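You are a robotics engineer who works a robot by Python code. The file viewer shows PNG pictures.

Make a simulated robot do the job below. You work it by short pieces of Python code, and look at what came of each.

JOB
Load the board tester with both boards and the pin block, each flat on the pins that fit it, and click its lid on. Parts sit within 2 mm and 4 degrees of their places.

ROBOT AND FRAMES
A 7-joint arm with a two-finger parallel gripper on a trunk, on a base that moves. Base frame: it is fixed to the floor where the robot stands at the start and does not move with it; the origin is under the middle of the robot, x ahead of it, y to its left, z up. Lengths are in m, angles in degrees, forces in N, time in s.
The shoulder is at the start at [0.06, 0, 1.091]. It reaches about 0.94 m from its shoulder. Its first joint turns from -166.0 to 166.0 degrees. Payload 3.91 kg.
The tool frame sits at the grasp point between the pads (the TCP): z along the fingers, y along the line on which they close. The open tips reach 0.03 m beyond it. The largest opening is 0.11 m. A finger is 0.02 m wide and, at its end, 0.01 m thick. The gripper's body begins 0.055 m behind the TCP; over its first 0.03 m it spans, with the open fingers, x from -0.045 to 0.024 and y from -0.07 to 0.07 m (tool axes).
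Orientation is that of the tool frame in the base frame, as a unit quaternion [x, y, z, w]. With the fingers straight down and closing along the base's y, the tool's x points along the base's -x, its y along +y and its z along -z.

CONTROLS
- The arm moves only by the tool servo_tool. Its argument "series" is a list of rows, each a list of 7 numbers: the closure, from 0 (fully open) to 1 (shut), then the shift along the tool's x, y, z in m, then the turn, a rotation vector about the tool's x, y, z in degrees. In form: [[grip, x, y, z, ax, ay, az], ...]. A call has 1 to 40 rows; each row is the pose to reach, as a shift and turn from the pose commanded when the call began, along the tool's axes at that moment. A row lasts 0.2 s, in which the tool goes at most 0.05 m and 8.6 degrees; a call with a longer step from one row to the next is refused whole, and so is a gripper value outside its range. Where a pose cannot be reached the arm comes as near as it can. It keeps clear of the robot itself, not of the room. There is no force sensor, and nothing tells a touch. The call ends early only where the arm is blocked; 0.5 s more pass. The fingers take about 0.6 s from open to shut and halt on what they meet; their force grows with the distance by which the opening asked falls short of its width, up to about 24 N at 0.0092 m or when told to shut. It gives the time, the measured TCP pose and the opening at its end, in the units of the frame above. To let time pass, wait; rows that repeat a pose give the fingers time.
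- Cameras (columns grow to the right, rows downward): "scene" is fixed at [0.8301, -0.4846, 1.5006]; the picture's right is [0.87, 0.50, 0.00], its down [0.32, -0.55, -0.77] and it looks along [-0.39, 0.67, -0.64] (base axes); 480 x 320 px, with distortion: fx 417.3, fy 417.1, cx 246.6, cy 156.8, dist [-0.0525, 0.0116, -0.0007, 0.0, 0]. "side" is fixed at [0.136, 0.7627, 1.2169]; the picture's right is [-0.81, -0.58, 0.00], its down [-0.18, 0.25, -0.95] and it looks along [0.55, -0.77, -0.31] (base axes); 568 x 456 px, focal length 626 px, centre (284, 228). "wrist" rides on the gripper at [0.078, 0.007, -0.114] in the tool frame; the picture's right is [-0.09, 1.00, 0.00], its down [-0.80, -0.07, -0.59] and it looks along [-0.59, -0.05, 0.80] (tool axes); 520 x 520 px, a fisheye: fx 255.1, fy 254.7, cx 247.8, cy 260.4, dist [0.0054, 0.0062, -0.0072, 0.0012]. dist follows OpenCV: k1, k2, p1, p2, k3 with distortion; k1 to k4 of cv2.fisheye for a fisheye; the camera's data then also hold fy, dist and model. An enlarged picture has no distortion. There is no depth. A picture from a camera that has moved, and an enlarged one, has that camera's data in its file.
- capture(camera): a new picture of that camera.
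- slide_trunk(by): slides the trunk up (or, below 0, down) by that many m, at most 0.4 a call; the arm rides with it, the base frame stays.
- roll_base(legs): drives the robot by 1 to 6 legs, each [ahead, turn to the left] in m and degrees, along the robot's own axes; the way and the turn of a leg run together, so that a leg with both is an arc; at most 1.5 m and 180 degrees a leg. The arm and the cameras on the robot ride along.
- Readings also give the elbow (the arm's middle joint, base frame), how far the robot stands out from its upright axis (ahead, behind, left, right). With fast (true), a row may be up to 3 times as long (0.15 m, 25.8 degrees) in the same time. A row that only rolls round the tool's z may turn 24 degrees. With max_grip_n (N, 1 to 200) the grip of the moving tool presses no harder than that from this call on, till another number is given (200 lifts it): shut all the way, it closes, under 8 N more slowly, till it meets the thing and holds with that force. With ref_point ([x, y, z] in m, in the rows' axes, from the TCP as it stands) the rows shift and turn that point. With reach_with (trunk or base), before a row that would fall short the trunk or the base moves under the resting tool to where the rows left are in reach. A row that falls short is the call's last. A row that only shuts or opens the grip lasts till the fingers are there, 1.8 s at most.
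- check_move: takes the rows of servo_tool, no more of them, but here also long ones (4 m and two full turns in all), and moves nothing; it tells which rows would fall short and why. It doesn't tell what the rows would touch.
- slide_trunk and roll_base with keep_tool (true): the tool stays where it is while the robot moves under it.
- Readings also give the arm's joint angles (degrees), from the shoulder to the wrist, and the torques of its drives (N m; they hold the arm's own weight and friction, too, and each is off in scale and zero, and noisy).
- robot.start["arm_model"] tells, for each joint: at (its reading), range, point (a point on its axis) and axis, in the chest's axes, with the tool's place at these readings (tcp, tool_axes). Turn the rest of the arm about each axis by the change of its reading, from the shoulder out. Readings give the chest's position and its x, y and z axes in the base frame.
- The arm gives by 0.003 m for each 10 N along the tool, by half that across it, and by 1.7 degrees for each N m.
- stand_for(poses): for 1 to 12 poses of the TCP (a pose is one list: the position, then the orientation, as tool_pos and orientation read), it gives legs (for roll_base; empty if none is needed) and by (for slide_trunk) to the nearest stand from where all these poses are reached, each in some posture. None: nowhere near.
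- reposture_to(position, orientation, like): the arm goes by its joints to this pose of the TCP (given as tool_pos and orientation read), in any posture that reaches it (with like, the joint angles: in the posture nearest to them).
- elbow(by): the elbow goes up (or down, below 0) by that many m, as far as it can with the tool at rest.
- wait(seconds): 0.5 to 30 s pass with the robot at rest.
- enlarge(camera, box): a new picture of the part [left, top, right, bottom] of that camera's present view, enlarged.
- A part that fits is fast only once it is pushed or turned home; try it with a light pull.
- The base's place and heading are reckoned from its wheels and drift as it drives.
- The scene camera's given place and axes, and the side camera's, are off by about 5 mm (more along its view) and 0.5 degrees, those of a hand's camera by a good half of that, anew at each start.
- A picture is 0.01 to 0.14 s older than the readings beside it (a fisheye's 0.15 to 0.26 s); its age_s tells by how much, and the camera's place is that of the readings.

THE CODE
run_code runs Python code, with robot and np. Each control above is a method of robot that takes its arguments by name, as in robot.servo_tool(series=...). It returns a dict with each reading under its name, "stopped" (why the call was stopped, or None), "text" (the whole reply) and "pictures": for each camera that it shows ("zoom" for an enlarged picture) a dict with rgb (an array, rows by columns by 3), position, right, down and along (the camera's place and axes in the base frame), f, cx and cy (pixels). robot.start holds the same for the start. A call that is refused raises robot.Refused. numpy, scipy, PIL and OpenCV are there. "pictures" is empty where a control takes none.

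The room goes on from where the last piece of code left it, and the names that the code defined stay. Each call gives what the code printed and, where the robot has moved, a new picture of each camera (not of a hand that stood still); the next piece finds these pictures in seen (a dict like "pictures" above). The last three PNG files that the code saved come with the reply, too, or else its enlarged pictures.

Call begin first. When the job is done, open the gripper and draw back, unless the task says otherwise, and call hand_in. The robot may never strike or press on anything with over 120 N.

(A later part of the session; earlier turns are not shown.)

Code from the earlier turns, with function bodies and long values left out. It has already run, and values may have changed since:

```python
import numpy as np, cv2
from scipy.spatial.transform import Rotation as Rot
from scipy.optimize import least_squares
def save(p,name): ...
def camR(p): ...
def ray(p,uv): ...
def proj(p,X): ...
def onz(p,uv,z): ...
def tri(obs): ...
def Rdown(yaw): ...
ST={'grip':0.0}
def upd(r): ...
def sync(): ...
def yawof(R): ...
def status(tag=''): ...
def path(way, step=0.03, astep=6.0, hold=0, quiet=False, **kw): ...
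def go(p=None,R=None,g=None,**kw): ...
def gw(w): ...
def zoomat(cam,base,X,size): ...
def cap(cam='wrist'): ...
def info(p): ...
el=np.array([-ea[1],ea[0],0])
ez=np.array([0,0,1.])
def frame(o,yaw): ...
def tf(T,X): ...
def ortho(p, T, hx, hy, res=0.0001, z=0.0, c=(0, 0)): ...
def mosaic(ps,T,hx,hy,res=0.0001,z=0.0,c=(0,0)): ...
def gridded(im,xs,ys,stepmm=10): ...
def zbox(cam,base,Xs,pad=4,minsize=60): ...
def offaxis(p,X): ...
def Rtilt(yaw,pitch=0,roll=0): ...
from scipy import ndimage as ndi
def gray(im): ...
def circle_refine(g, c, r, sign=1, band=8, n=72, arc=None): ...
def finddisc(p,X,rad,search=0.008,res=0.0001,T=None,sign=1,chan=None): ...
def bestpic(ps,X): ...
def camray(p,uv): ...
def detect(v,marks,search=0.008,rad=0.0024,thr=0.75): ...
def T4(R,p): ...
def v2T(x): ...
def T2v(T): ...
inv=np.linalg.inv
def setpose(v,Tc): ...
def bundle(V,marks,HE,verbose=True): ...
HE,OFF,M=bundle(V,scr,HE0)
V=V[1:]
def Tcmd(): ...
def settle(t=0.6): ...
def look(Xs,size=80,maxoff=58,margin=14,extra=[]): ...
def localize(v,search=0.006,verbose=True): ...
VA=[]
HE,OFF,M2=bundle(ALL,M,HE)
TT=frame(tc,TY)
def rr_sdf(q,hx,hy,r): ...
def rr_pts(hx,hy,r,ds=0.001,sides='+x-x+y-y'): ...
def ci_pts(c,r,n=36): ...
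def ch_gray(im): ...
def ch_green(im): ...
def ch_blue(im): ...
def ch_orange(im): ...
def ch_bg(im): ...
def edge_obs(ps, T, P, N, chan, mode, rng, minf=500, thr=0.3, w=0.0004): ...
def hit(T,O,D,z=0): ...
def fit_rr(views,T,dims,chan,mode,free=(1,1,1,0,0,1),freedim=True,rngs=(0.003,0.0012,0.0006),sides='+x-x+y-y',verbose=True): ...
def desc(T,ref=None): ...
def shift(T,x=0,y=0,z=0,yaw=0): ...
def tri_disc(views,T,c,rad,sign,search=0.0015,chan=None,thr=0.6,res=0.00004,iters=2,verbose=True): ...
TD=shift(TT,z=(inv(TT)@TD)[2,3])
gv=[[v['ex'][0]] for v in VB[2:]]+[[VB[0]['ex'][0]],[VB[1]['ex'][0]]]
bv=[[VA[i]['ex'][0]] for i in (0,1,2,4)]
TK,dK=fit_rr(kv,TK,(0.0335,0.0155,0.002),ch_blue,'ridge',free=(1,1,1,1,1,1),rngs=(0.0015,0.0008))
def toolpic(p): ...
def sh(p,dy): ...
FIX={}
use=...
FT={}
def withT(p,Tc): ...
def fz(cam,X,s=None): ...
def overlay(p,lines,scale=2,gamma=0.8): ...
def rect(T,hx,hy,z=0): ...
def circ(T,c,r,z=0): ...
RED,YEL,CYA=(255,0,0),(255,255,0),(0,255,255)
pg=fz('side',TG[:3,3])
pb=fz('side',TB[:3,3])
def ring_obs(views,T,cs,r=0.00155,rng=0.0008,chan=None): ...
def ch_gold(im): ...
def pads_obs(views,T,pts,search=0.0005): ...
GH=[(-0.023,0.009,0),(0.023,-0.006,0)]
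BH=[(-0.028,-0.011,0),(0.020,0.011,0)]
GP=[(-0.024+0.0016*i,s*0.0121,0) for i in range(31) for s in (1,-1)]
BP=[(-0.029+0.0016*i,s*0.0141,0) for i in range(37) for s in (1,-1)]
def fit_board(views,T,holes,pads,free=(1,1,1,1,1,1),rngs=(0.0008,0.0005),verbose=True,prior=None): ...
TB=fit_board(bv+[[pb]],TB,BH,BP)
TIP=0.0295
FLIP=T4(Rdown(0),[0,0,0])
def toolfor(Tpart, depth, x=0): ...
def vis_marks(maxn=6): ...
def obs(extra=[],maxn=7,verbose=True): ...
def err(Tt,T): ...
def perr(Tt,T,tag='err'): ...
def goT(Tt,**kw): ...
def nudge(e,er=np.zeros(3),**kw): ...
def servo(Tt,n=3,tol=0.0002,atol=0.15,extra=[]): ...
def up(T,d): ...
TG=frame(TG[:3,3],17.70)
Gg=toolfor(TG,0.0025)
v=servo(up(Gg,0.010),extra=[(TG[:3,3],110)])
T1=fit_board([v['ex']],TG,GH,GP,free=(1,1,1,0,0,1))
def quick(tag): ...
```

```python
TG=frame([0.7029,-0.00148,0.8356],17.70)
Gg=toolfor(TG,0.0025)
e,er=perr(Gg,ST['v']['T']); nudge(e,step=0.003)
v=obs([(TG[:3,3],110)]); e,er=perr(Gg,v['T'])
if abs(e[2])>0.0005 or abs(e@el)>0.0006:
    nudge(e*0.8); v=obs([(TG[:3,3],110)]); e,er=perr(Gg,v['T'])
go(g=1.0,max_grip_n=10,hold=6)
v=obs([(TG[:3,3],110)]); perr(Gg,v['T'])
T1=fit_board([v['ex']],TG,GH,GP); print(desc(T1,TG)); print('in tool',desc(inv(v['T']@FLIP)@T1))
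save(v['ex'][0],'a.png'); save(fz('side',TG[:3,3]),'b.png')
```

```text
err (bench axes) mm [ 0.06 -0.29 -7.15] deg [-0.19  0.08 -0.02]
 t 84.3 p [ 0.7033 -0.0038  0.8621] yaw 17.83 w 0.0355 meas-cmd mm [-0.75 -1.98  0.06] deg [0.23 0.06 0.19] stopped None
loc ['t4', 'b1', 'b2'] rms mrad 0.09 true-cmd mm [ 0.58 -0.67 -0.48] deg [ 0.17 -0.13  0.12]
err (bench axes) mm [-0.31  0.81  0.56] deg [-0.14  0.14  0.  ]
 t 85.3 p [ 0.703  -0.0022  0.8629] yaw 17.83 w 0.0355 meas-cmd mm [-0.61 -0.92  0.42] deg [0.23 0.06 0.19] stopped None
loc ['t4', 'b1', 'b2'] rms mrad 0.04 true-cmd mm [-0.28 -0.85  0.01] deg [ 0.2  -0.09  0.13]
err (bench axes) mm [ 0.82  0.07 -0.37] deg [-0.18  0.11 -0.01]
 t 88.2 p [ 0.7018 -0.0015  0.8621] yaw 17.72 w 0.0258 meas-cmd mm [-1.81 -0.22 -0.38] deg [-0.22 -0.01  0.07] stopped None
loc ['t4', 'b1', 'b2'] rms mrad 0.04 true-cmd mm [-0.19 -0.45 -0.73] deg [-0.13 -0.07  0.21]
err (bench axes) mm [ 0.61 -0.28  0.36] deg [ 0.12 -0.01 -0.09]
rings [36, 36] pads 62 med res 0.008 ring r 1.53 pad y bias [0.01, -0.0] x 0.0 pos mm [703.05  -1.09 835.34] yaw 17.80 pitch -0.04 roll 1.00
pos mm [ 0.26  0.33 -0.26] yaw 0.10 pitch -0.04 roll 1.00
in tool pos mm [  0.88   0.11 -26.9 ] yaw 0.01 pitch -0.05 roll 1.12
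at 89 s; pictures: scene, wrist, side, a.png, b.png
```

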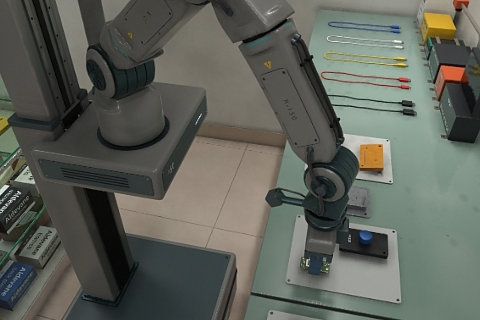

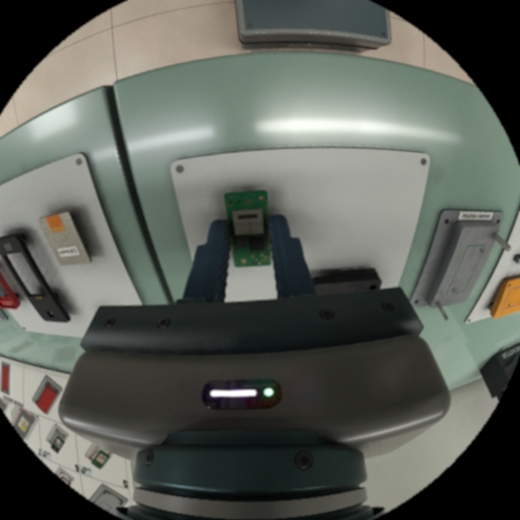

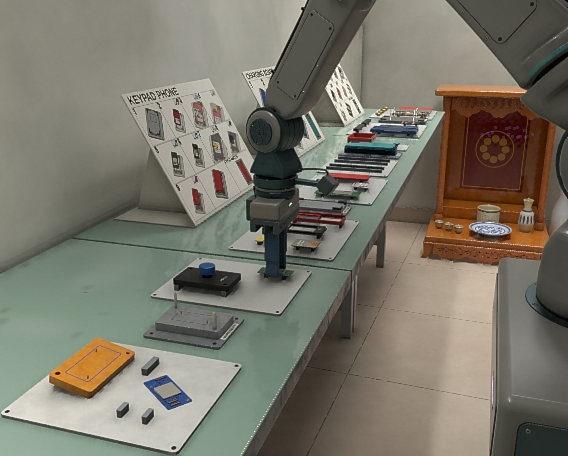

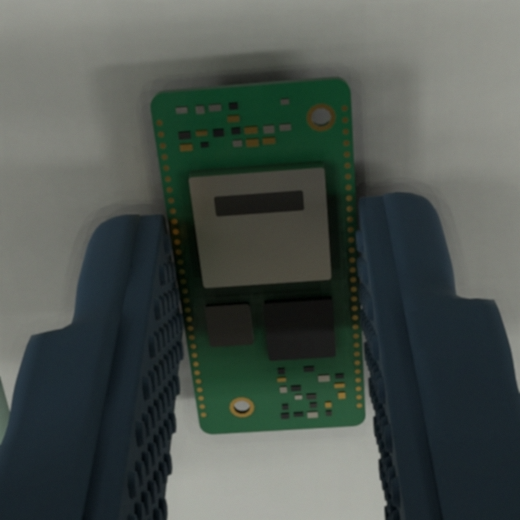

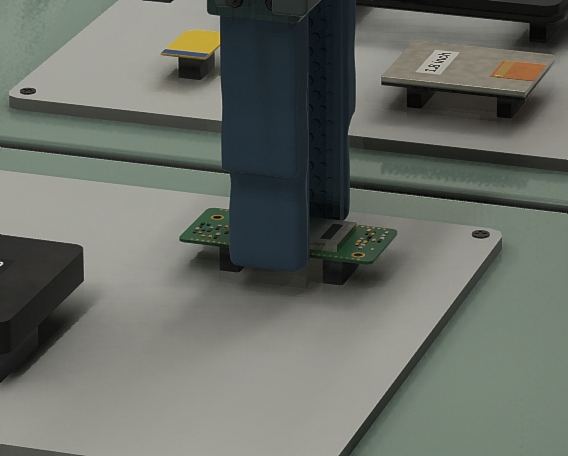

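```python
Hg=inv(v['T'])@T1
go(ST['cp']+0.01*ez,step=0.004,quiet=True)
go(ST['cp']+0.05*ez,step=0.015)
Tgoal=shift(TD,z=0.001)   # green top when seated
goT(up(Tgoal,0.06)@inv(Hg),step=0.025)
def held_board(Hx,holes,pads,size=110,free=(1,1,1,1,1,1),side=False):
    X=(Tcmd()@Hx)[:3,3]
    v=obs([(X,size)]); views=[v['ex']]
    if side: v['side']=fz('side',X); views.append([v['side']])
    T1=fit_board(views,v['T']@Hx,holes,pads,free=free)
    print('  in tool',desc(inv(v['T']@FLIP)@T1)); return v,T1,inv(v['T'])@T1
v,T1,Hg=held_board(Hg,GH,GP)
print(desc(T1,Tgoal))
save(v['ex'][0],'a.png'); save(fz('side',T1[:3,3]),'b.png')
```

```text
t 91.0 p [ 0.7026 -0.0002  0.9231] yaw 17.72 w 0.0258 meas-cmd mm [-1.01  1.08  0.62] deg [-0.22 -0.01  0.07] stopped None
 t 93.5 p [0.6885 0.2049 0.9261] yaw 17.83 w 0.0258 meas-cmd mm [-1.5   0.89  1.51] deg [ 0.22 -0.01  0.05] stopped None
loc ['t1', 't4', 'a1', 'a4', 'b1'] rms mrad 0.14 true-cmd mm [0.79 0.47 1.04] deg [ 0.38 -0.    0.03]
rings [36, 36] pads 59 med res 0.011 ring r 1.54 pad y bias [0.0, -0.0] x 0.01 pos mm [690.62 204.82 899.  ] yaw 17.75 pitch -0.10 roll 0.34
  in tool pos mm [  0.94   0.06 -27.11] yaw 0.01 pitch -0.04 roll 1.10
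pos mm [ 1.01  0.33 60.82] yaw 0.03 pitch -0.10 roll 0.34
at 94 s; pictures: scene, wrist, side, a.png, b.png
```

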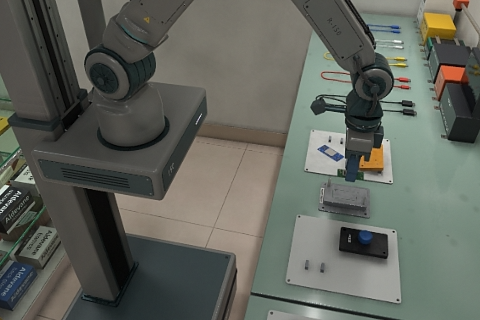

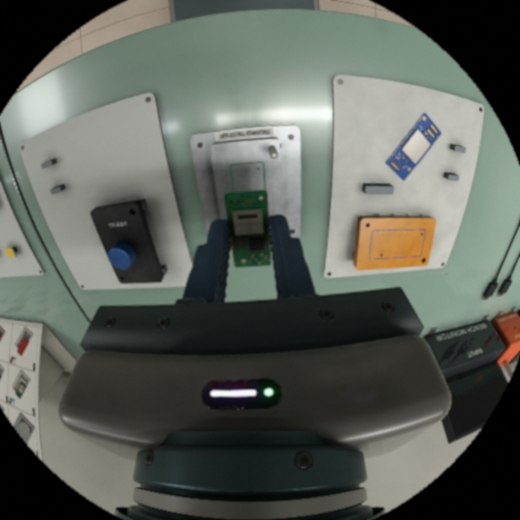

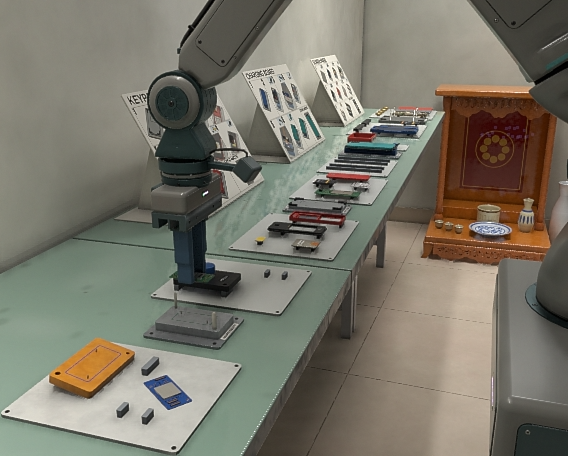

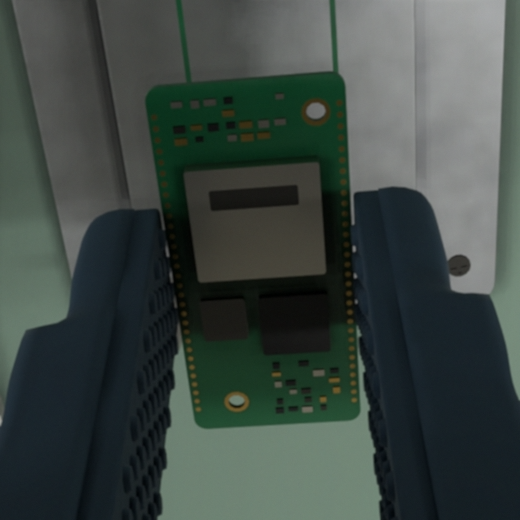

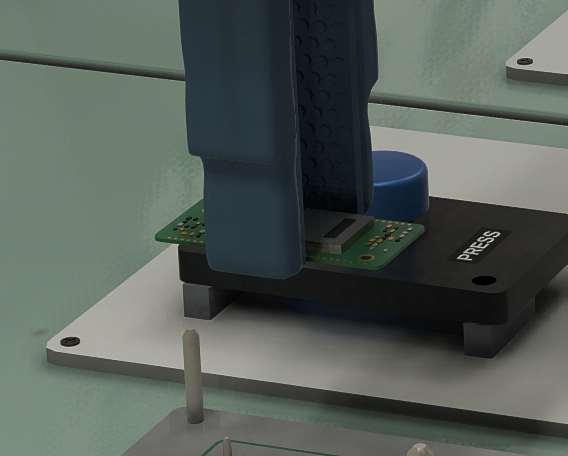

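```python
def move_part(T1,Tt,v,gain=1.0,rot=True,**kw):
    Tn=Tt@inv(T1)@v['T']; e,er=err(Tn,v['T'])
    if not rot: e=Tt[:3,3]-T1[:3,3]; er=er*0
    return nudge(e*gain,er*gain,**kw)
def holes_err(T1,Tgoal,holes):
    for h in holes: print('   hole',np.array(h[:2])*1000,'off mm',((tf(inv(Tgoal)@T1,h)-h)*1000).round(2))
move_part(T1,up(Tgoal,0.015),v,step=0.01)
v,T1,Hg=held_board(Hg,GH,GP); print(desc(T1,Tgoal)); holes_err(T1,Tgoal,GH)
move_part(T1,up(Tgoal,0.0075),v,rot=False,step=0.002)
v,T1,Hg=held_board(Hg,GH,GP); print(desc(T1,Tgoal)); holes_err(T1,Tgoal,GH)
ps=fz('side',T1[:3,3]); pc=fz('scene',T1[:3,3])
L=[(circ(T1,h,0.0019),RED) for h in GH]+[(tf(TD,[[h[0],h[1],0],[h[0],h[1],0.0046]]),CYA) for h in GH]
save(overlay(v['ex'][0],L),'a.png'); save(overlay(ps,L),'b.png'); save(overlay(pc,L),'c.png')
```

```text
t 95.6 p [0.6903 0.2042 0.8788] yaw 17.84 w 0.0258 meas-cmd mm [1.16 0.64 0.04] deg [0.09 0.16 0.07] stopped None
loc ['t1', 't4', 'a1', 'b1'] rms mrad 0.06 true-cmd mm [ 0.67  0.43 -0.14] deg [0.06 0.2  0.07]
rings [36, 36] pads 62 med res 0.004 ring r 1.53 pad y bias [0.0, -0.0] x 0.0 pos mm [689.53 204.   852.04] yaw 17.78 pitch 0.32 roll -0.24
  in tool pos mm [  0.93   0.06 -27.08] yaw 0.02 pitch -0.00 roll 1.10
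pos mm [-0.27 -0.12 13.86] yaw 0.05 pitch 0.32 roll -0.24
   hole [-23.   9.] off mm [-0.28 -0.14 13.95]
   hole [23. -6.] off mm [-0.27 -0.1  13.75]
 t 97.2 p [0.6885 0.2046 0.8723] yaw 17.84 w 0.0258 meas-cmd mm [-0.86  0.85 -0.11] deg [-0.04  0.25  0.07] stopped None
loc ['t1', 't4', 'a1', 'b1'] rms mrad 0.10 true-cmd mm [ 0.43  0.44 -0.26] deg [0.03 0.21 0.08]
rings [36, 36] pads 62 med res 0.005 ring r 1.53 pad y bias [0.0, -0.0] x 0.0 pos mm [689.51 204.19 845.57] yaw 17.78 pitch 0.33 roll -0.28
  in tool pos mm [  0.92   0.06 -27.07] yaw 0.01 pitch -0.01 roll 1.09
pos mm [-0.24  0.07  7.39] yaw 0.06 pitch 0.33 roll -0.28
   hole [-23.   9.] off mm [-0.25  0.05  7.48]
   hole [23. -6.] off mm [-0.23  0.09  7.29]
at 98 s; pictures: scene, wrist, side, a.png, b.png, c.png
```

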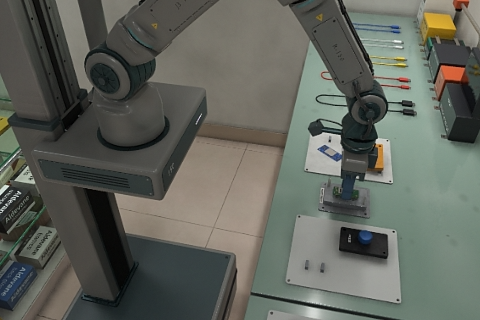

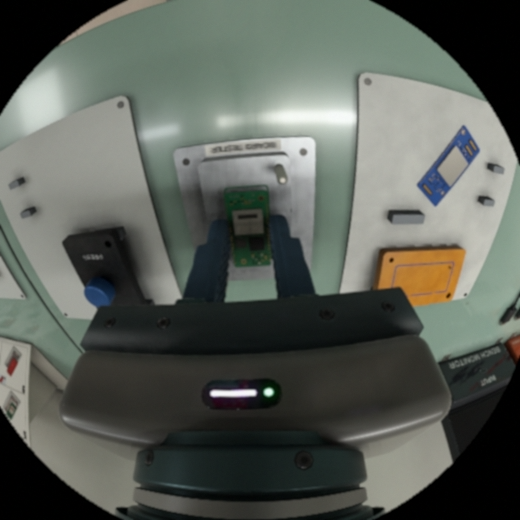

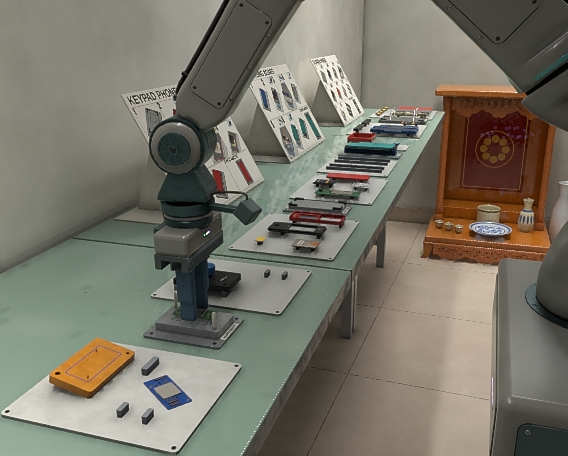

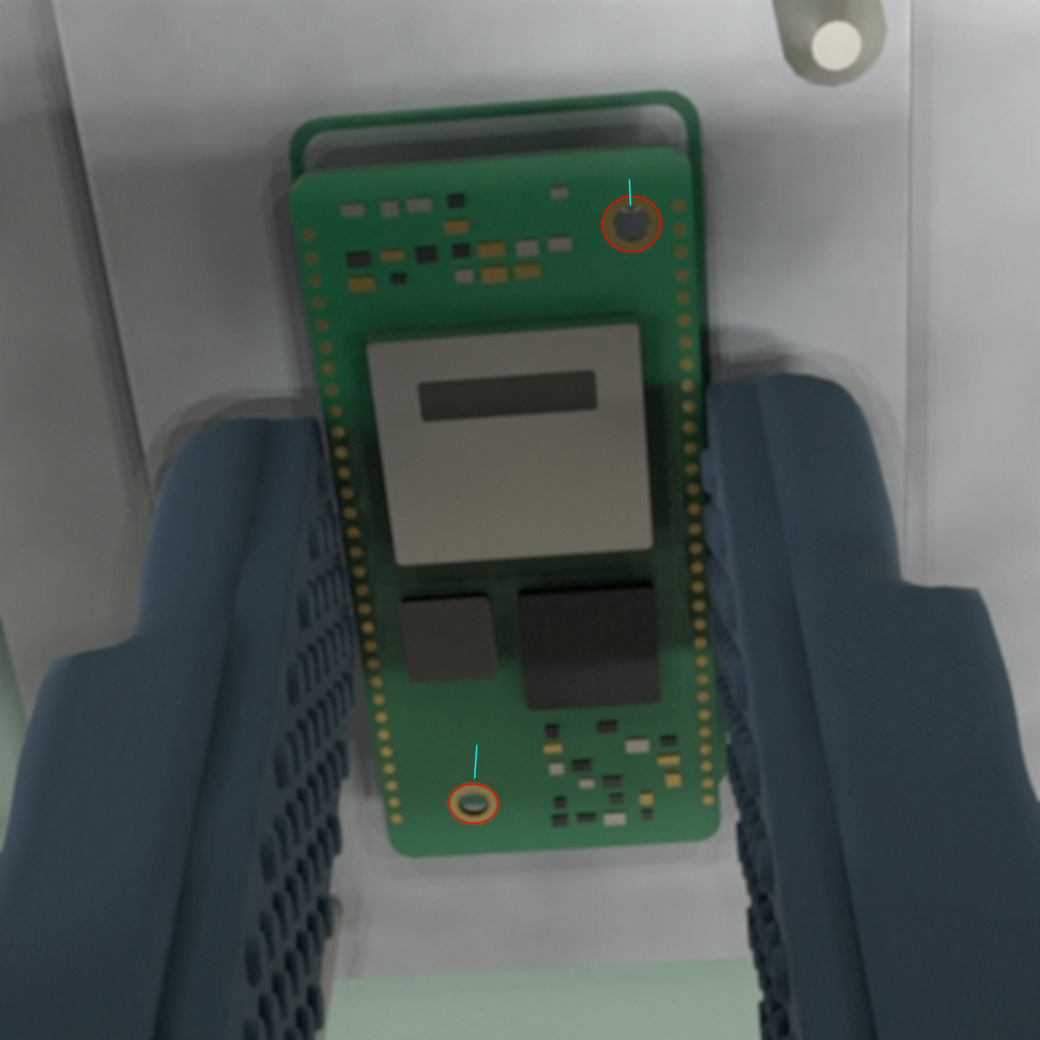

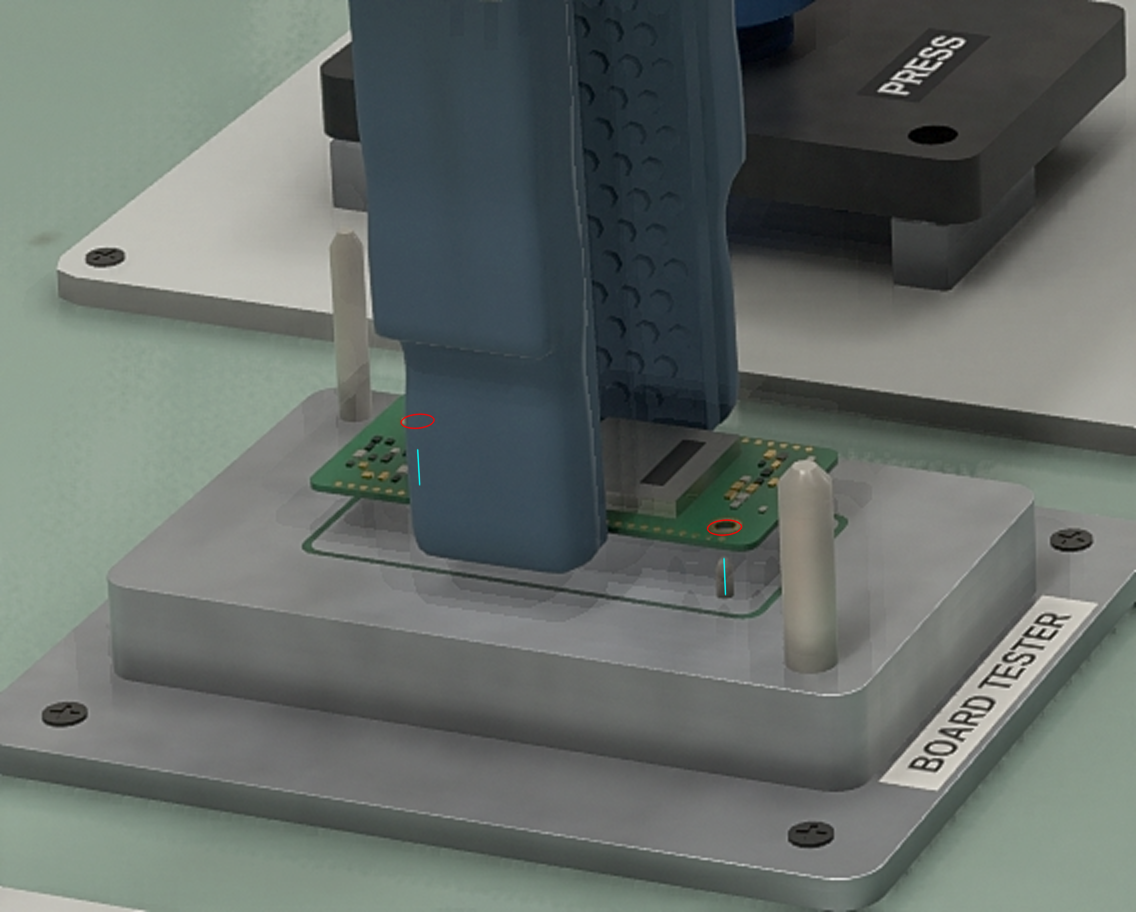

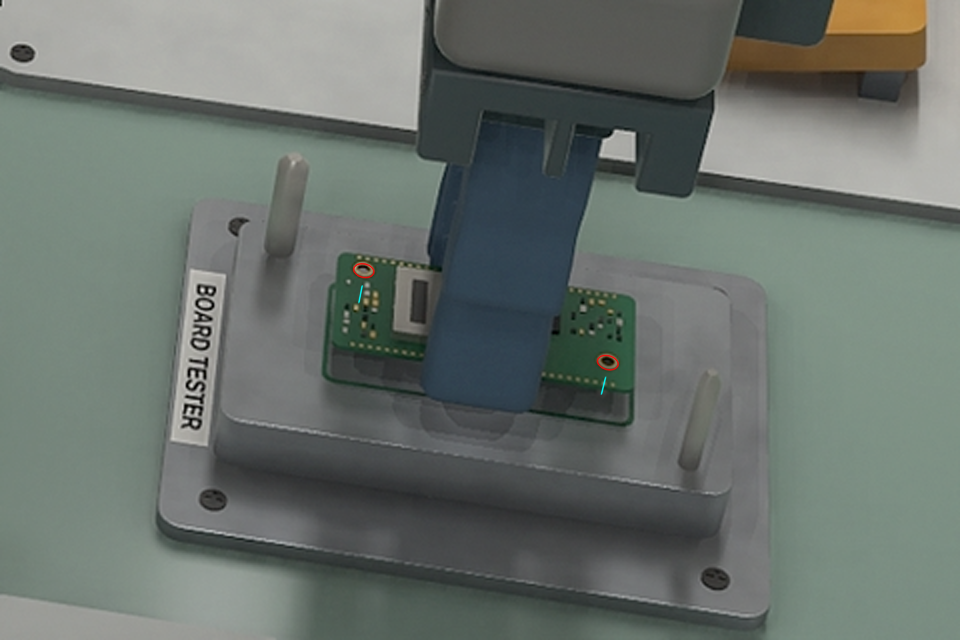

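```python
move_part(T1,up(Tgoal,0.005),v,rot=False,step=0.001)
v,T1,Hg=held_board(Hg,GH,GP); print(desc(T1,Tgoal)); holes_err(T1,Tgoal,GH)
d=(inv(Tgoal)@T1)[:3,3]
if np.hypot(d[0],d[1])<0.0005:
    move_part(T1,up(Tgoal,0.0022),v,rot=False,step=0.001)
    v,T1,Hg=held_board(Hg,GH,GP); print(desc(T1,Tgoal)); holes_err(T1,Tgoal,GH)
ps=fz('side',T1[:3,3]); pc=fz('scene',T1[:3,3])
save(overlay(v['ex'][0],[]),'a.png'); save(overlay(ps,[]),'b.png')
```

```text
t 98.5 p [0.6888 0.2048 0.8713] yaw 17.84 w 0.0258 meas-cmd mm [-0.81  1.04  1.28] deg [-0.04  0.25  0.07] stopped None
loc ['t1', 't4', 'a1', 'b1'] rms mrad 0.07 true-cmd mm [0.21 0.48 0.64] deg [0.07 0.21 0.08]
rings [36, 36] pads 62 med res 0.005 ring r 1.53 pad y bias [0.0, -0.0] x 0.0 pos mm [689.54 204.26 844.06] yaw 17.79 pitch 0.31 roll -0.24
  in tool pos mm [  0.93   0.06 -27.09] yaw 0.02 pitch -0.03 roll 1.10
pos mm [-0.19  0.12  5.88] yaw 0.06 pitch 0.31 roll -0.24
   hole [-23.   9.] off mm [-0.2   0.1   5.97]
   hole [23. -6.] off mm [-0.19  0.15  5.78]
 t 100.2 p [0.6888 0.205  0.866 ] yaw 17.83 w 0.0258 meas-cmd mm [-1.03  1.3  -0.34] deg [0.21 0.18 0.07] stopped None
loc ['t1', 't4', 'a1', 'b1'] rms mrad 0.08 true-cmd mm [ 0.51  0.17 -0.44] deg [0.18 0.22 0.08]
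rings [36, 36] pads 62 med res 0.012 ring r 1.54 pad y bias [-0.0, -0.01] x -0.01 pos mm [690.07 203.96 839.27] yaw 17.74 pitch 0.21 roll -0.17
  in tool pos mm [  0.95   0.08 -27.11] yaw -0.04 pitch -0.10 roll 1.06
pos mm [ 0.23 -0.32  1.09] yaw 0.02 pitch 0.21 roll -0.17
   hole [-23.   9.] off mm [ 0.22 -0.33  1.14]
   hole [23. -6.] off mm [ 0.23 -0.32  1.02]
at 101 s; pictures: scene, wrist, side, a.png, b.png
```

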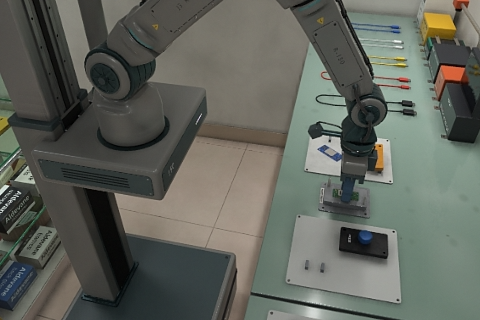

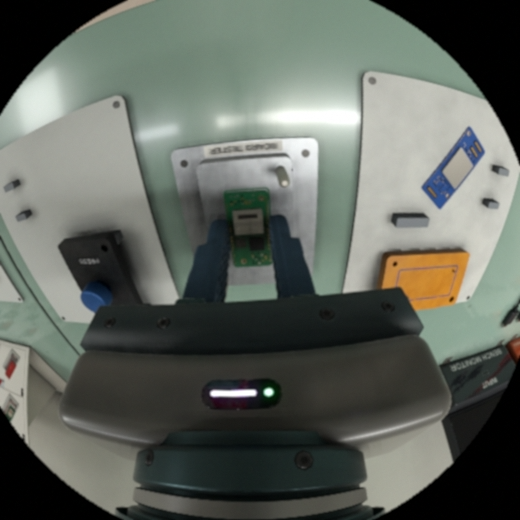

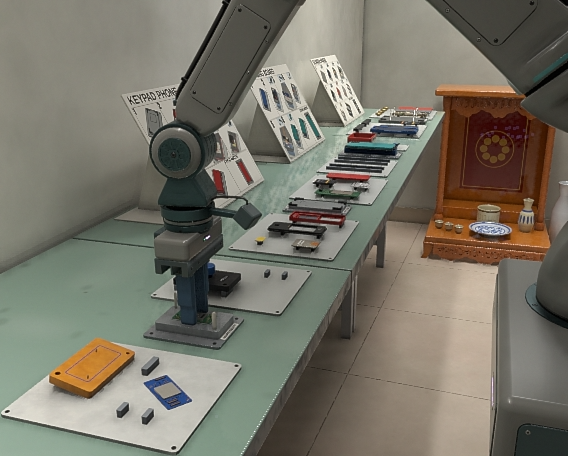

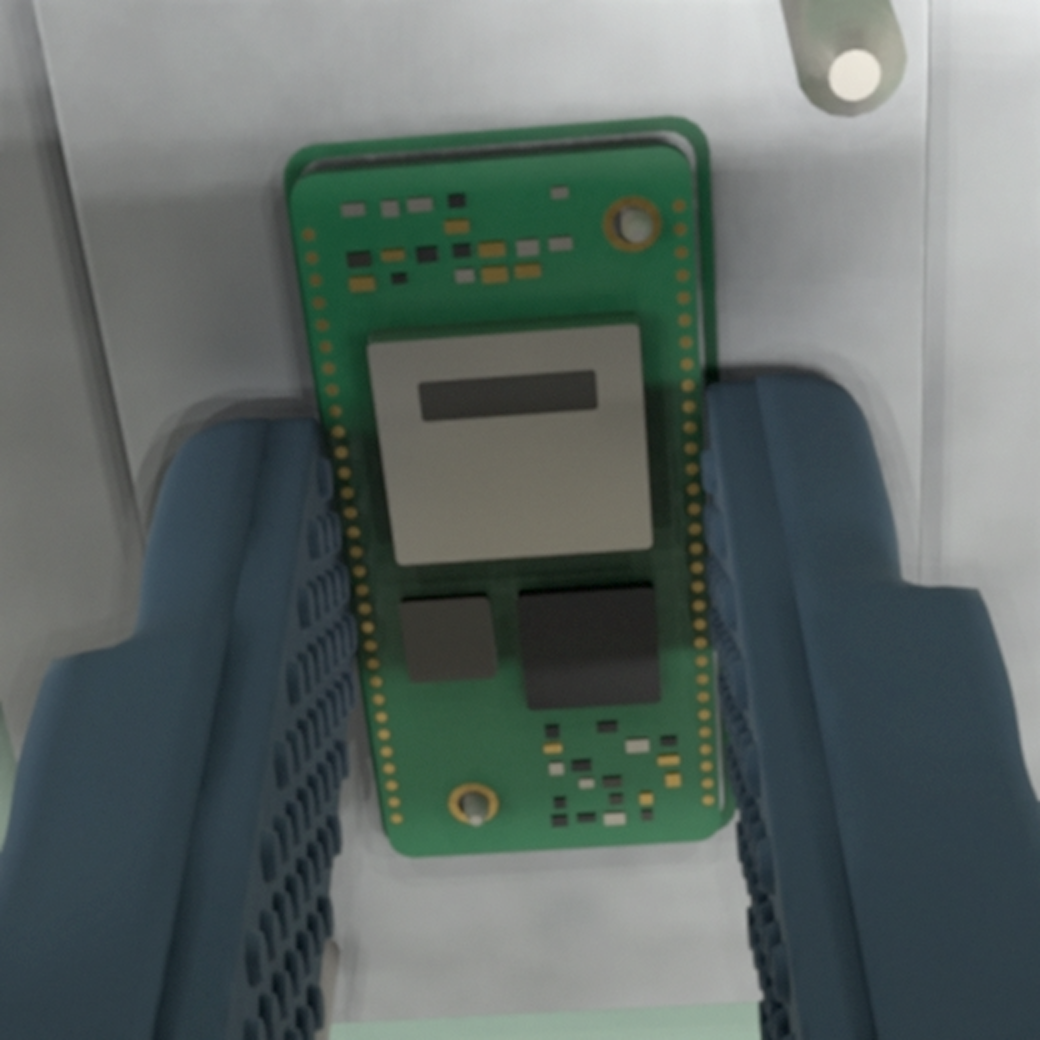

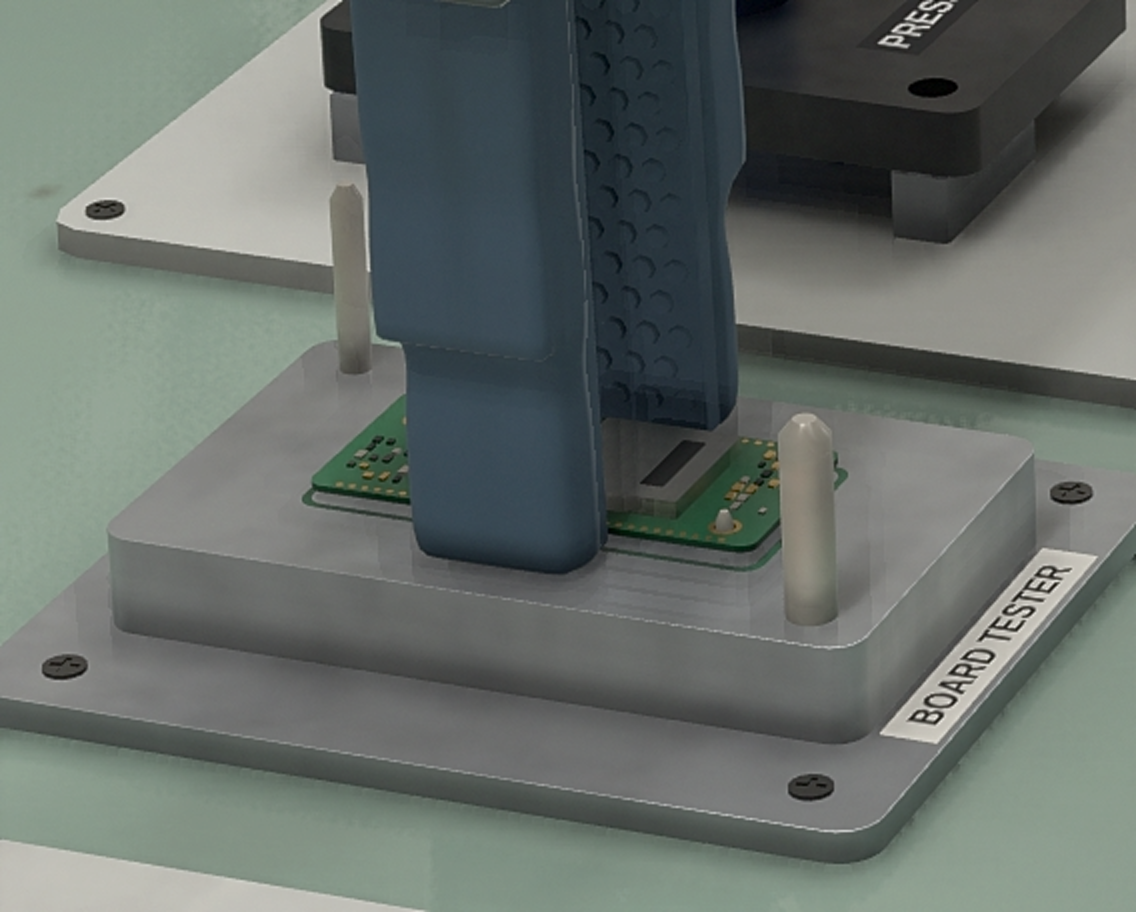

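```python
print('tool z over deck',(v['T'][2,3]-TD[2,3])*1000)
go(g=gw(0.034),hold=4)
go(ST['cp']+0.008*ez,step=0.003,quiet=True)
go(ST['cp']+0.035*ez,step=0.012)
v=obs([(Tgoal[:3,3],100)]); ps=fz('side',Tgoal[:3,3]); pc=fz('scene',Tgoal[:3,3])
T1=fit_board([v['ex'],[ps],[pc]],Tgoal,GH,GP); print(desc(T1,Tgoal))
save(overlay(v['ex'][0],[]),'a.png'); save(overlay(ps,[]),'b.png')
```

```text
tool z over deck 29.202090702265426
 t 102.4 p [0.6887 0.2051 0.8663] yaw 17.72 w 0.0355 meas-cmd mm [-1.13  1.4  -0.04] deg [-0.23 -0.01 -0.04] stopped None
 t 104.6 p [0.6878 0.2048 0.9102] yaw 17.72 w 0.0334 meas-cmd mm [-2.03  1.1   0.86] deg [-0.25  0.1  -0.04] stopped None
loc ['t1', 't4', 'a1', 'a4', 'b1'] rms mrad 0.13 true-cmd mm [ 0.08  0.67 -0.17] deg [-0.14  0.15  0.03]
rings [97, 92] pads 170 med res 0.034 ring r 1.52 pad y bias [-0.02, 0.0] x -0.01 pos mm [689.71 203.93 838.07] yaw 17.77 pitch 0.06 roll -0.12
pos mm [-0.12 -0.24 -0.11] yaw 0.04 pitch 0.06 roll -0.12
at 105 s; pictures: scene, wrist, side, a.png, b.png
```

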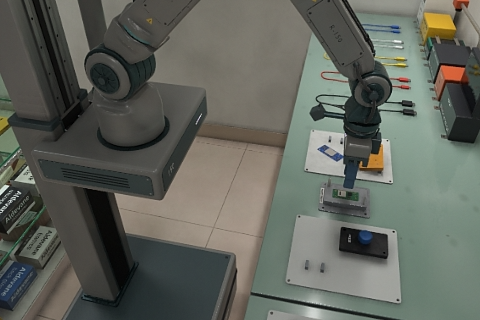

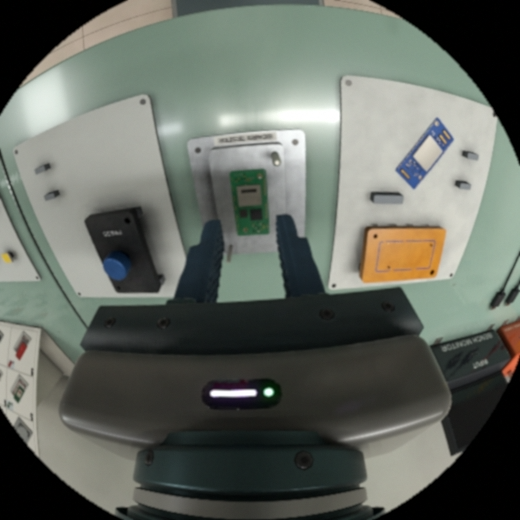

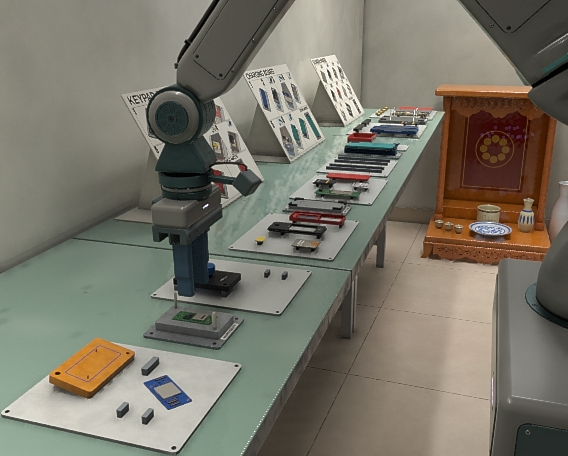

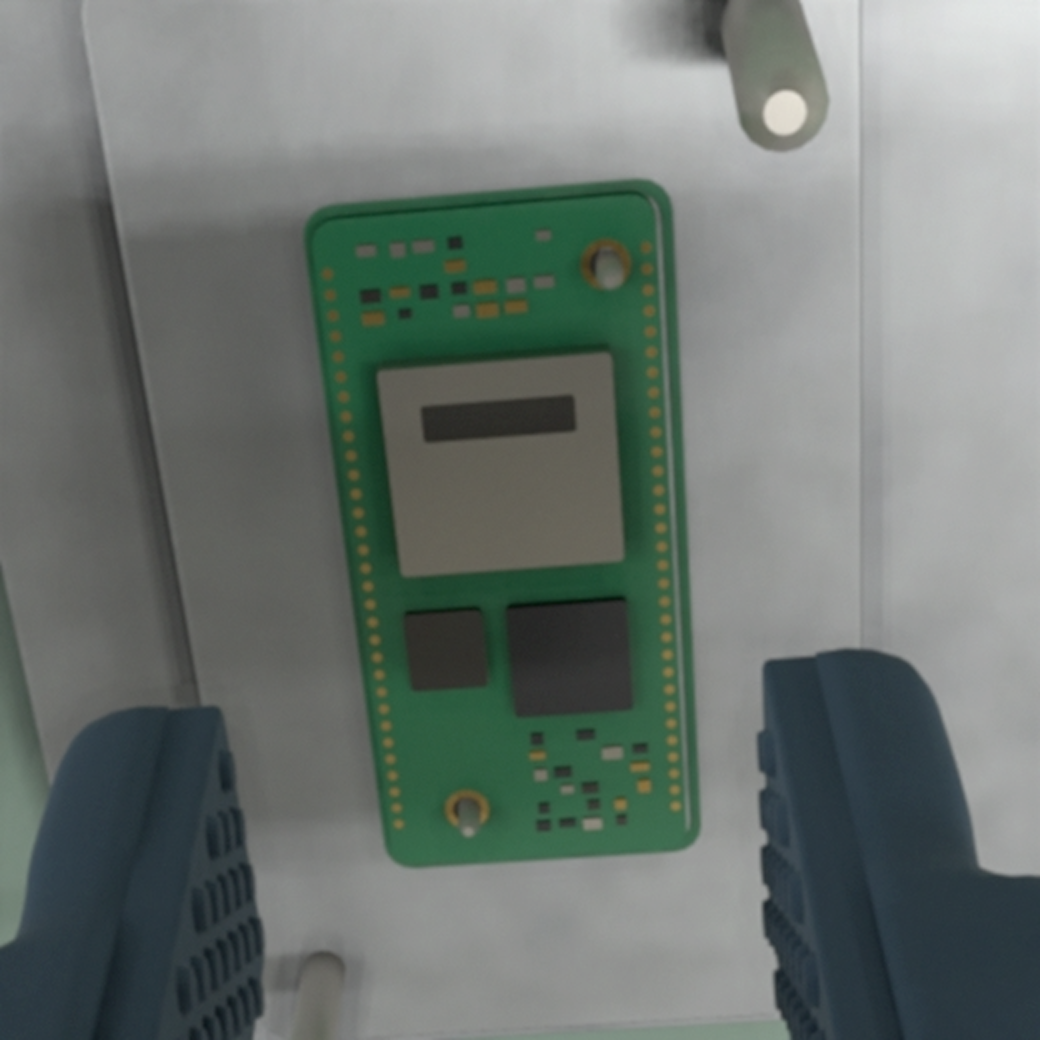

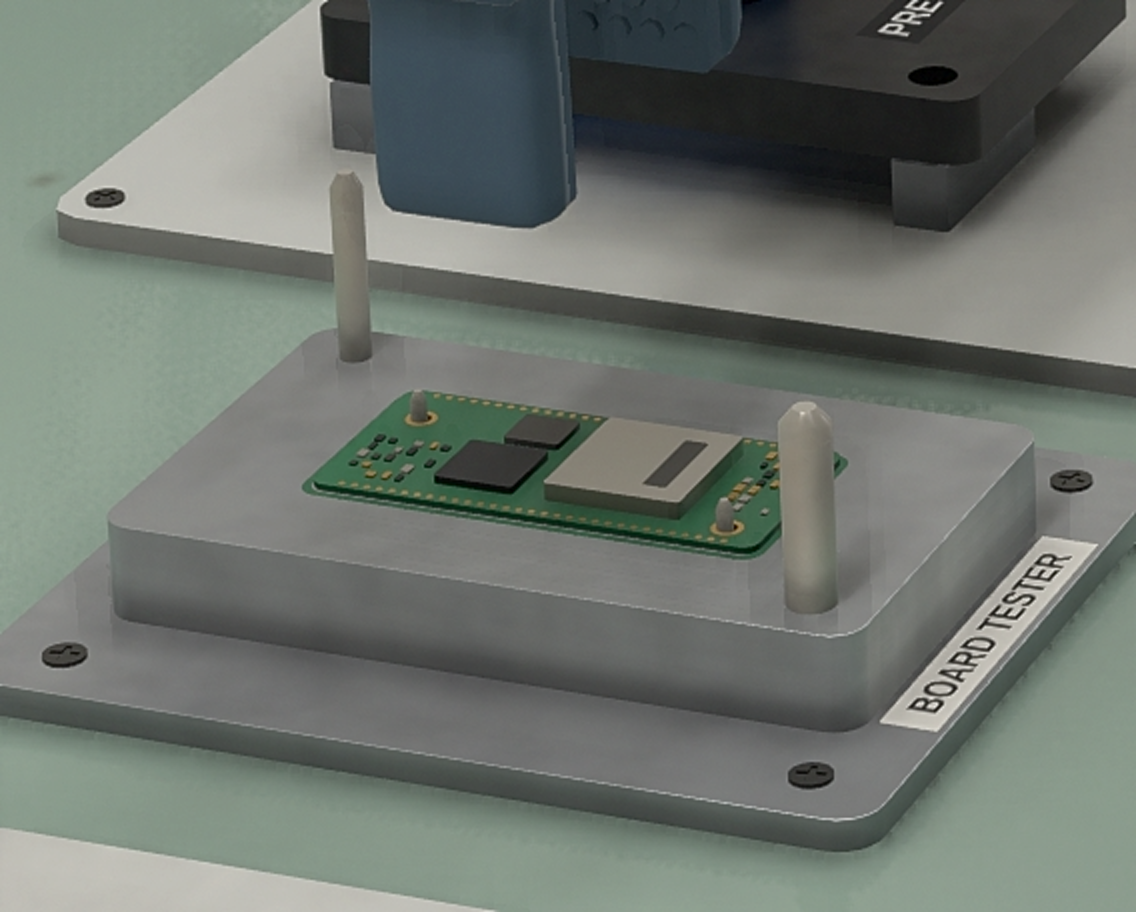

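```python
TIP=0.0293
# free stand beside the block
p=VA[1]['ex'][1]
for uv in [(30,43),(160,28),(165,68),(36,82)]: print('stand corner in block frame',tf(inv(TK),onz(p,uv,0.835))*1000)
Gk=toolfor(TK,0.0057)
def along(T,d): return T@frame([0,0,-d],0)   # back off along tool z
go(np.r_[ST['cp'][:2],0.935],g=gw(0.065),quiet=True)
A=along(Gk,0.06); print(A[:3,3])
goT(A)
goT(along(Gk,0.018),step=0.012)
def fit_block(views,T,free=(1,1,1,1,1,1),verbose=True,rngs=(0.002,0.0008)):
    free=np.array(free,bool)
    for rng in rngs:
        P,N=rr_pts(0.0335,0.0155,0.002); ob=[edge_obs(ps,T,P,N,ch_blue,'ridge',rng) for ps in views]
        O=np.vstack([o[0] for o in ob]);D=np.vstack([o[1] for o in ob])
        def un(x):
            y=np.zeros(6);y[free]=x; return T@v2T(y)
        f=least_squares(lambda x: rr_sdf(hit(un(x),O,D),0.0335,0.0155,0.002)*1000,np.zeros(free.sum()),loss='cauchy',f_scale=max(0.06,rng*80),x_scale=0.001); T=un(f.x)
    if verbose: print('block n',[len(o[0]) for o in ob],'med %.3f'%np.median(np.abs(f.fun)),desc(T))
    return T
v=obs([(TK[:3,3],150)]); perr(along(Gk,0.018),v['T'])
ps=fz('side',TK[:3,3],110); pc=fz('scene',TK[:3,3])
T1=fit_block([v['ex']],TK); print(desc(T1,TK))
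save(v['ex'][0],'a.png'); save(ps,'b.png'); save(pc,'c.png')
```

```text
stand corner in block frame [ 44.6734 -59.4754   6.8385]
stand corner in block frame [ 15.5456 -59.8442   6.9396]
stand corner in block frame [ 15.6724 -52.615    5.4212]
stand corner in block frame [ 45.3231 -52.3225   5.3357]
[0.6825 0.3599 0.9223]
 t 109.6 p [0.683  0.3603 0.9215] yaw -72.92 w 0.0645 meas-cmd mm [-0.7   0.74 -0.32] deg [-0.04  0.16  0.18] stopped None
 t 110.8 p [0.6907 0.3624 0.8803] yaw -72.85 w 0.0645 meas-cmd mm [-1.27  0.37 -0.42] deg [-0.05  0.16  0.25] stopped None
loc ['a4', 'a3'] rms mrad 0.01 true-cmd mm [-0.92  0.61 -0.61] deg [-0.03  0.06  0.24]
err (bench axes) mm [ 0.69 -0.86  0.61] deg [ 0.01 -0.06 -0.24]
block n [180] med 0.001 pos mm [698.78 364.91 840.41] yaw -73.16 pitch 0.06 roll 12.05
pos mm [-0.16 -0.17 -0.05] yaw -0.02 pitch 0.10 roll 0.19
at 111 s; pictures: scene, wrist, side, a.png, b.png, c.png
```

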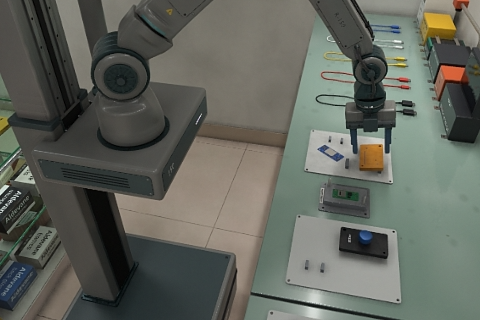

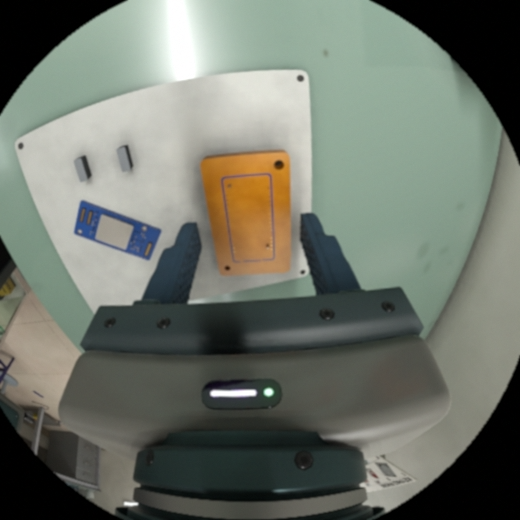

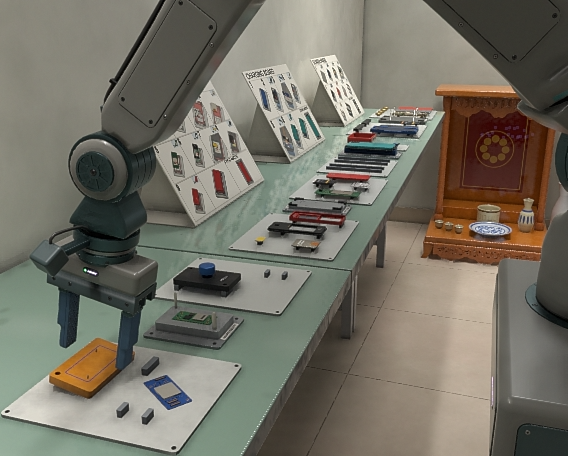

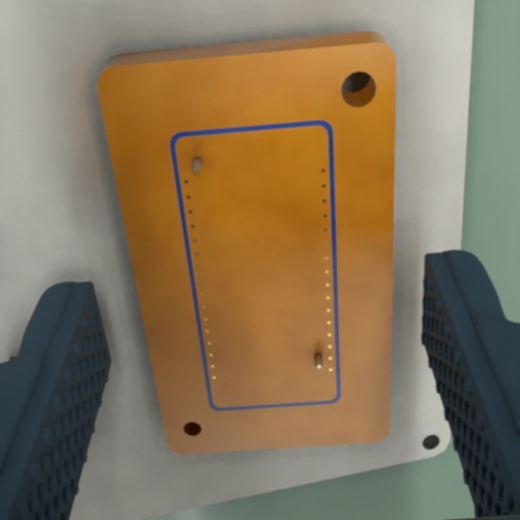

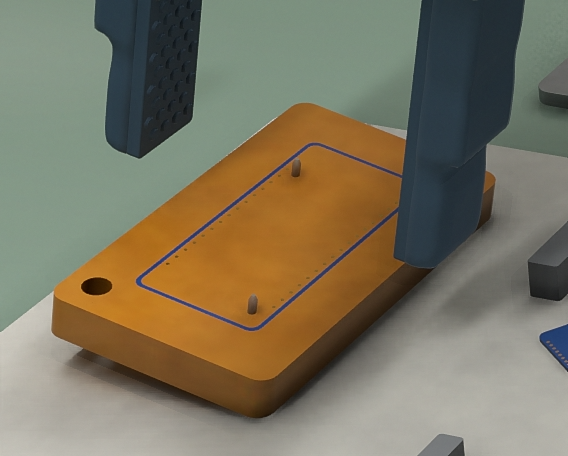

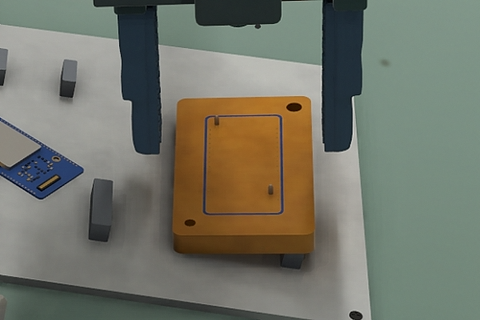

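```python
TK1=T1; Gk=toolfor(TK1,0.0057)
e,er=perr(along(Gk,0.004),v['T']); nudge(e,er,step=0.004)
v=obs([(TK[:3,3],150)]); T1=fit_block([v['ex']],TK1); Gk=toolfor(T1,0.0057)
e,er=perr(Gk,v['T']); nudge(e,step=0.002)
v=obs([(TK[:3,3],150)]); T1=fit_block([v['ex']],TK1); print('  in tool',desc(inv(v['T']@FLIP)@T1))
for s in (-1,1): print('tip z over tray mm',(tf(v['T'],[0,s*0.042,TIP])[2]-0.825)*1000)
go(g=1.0,max_grip_n=20,hold=6)
v=obs([(TK[:3,3],150)]); T1=fit_block([v['ex']],TK1); print('  in tool',desc(inv(v['T']@FLIP)@T1)); Hk=inv(v['T'])@T1
save(v['ex'][0],'a.png'); save(fz('side',TK[:3,3],110),'b.png'); save(fz('scene',TK[:3,3]),'c.png')
```

```text
err (bench axes) mm [  3.32  -0.8  -13.2 ] deg [ 0.12 -0.26 -0.24]
 t 112.6 p [0.6925 0.3621 0.8676] yaw -73.49 w 0.0645 meas-cmd mm [-2.88 -0.17  0.08] deg [-0.11 -0.1  -0.15] stopped None
loc ['a4', 'a3'] rms mrad 0.00 true-cmd mm [-0.63  0.14 -0.16] deg [0.   0.03 0.02]
block n [180] med 0.001 pos mm [698.89 364.82 840.58] yaw -73.15 pitch 0.06 roll 11.84
err (bench axes) mm [ 0.87  0.41 -4.18] deg [-0.02  0.25  0.22]
 t 114.1 p [0.695  0.3626 0.8629] yaw -73.49 w 0.0645 meas-cmd mm [-1.09 -0.33 -0.45] deg [-0.11 -0.1  -0.15] stopped None
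loc ['a4', 'a3'] rms mrad 0.00 true-cmd mm [-0.38  0.3  -0.24] deg [ 0.03  0.03 -0.01]
block n [180] med 0.001 pos mm [698.89 364.82 840.57] yaw -73.16 pitch 0.06 roll 11.88
  in tool pos mm [  0.08  -0.38 -23.47] yaw 0.26 pitch 0.00 roll -0.21
tip z over tray mm 1.1468272284099745
tip z over tray mm 18.74638070030066
 t 116.7 p [0.695  0.3628 0.8628] yaw -73.49 w 0.0555 meas-cmd mm [-1.09 -0.13 -0.55] deg [-0.11 -0.1  -0.15] stopped None
loc ['a3'] rms mrad 0.00 true-cmd mm [-0.38  0.46 -0.05] deg [0.01 0.01 0.04]
block n [180] med 0.001 pos mm [699.35 364.94 841.  ] yaw -73.33 pitch 0.06 roll 12.03
  in tool pos mm [  0.24   0.09 -23.32] yaw 0.03 pitch -0.02 roll -0.07
at 117 s; pictures: scene, wrist, side, a.png, b.png, c.png
```

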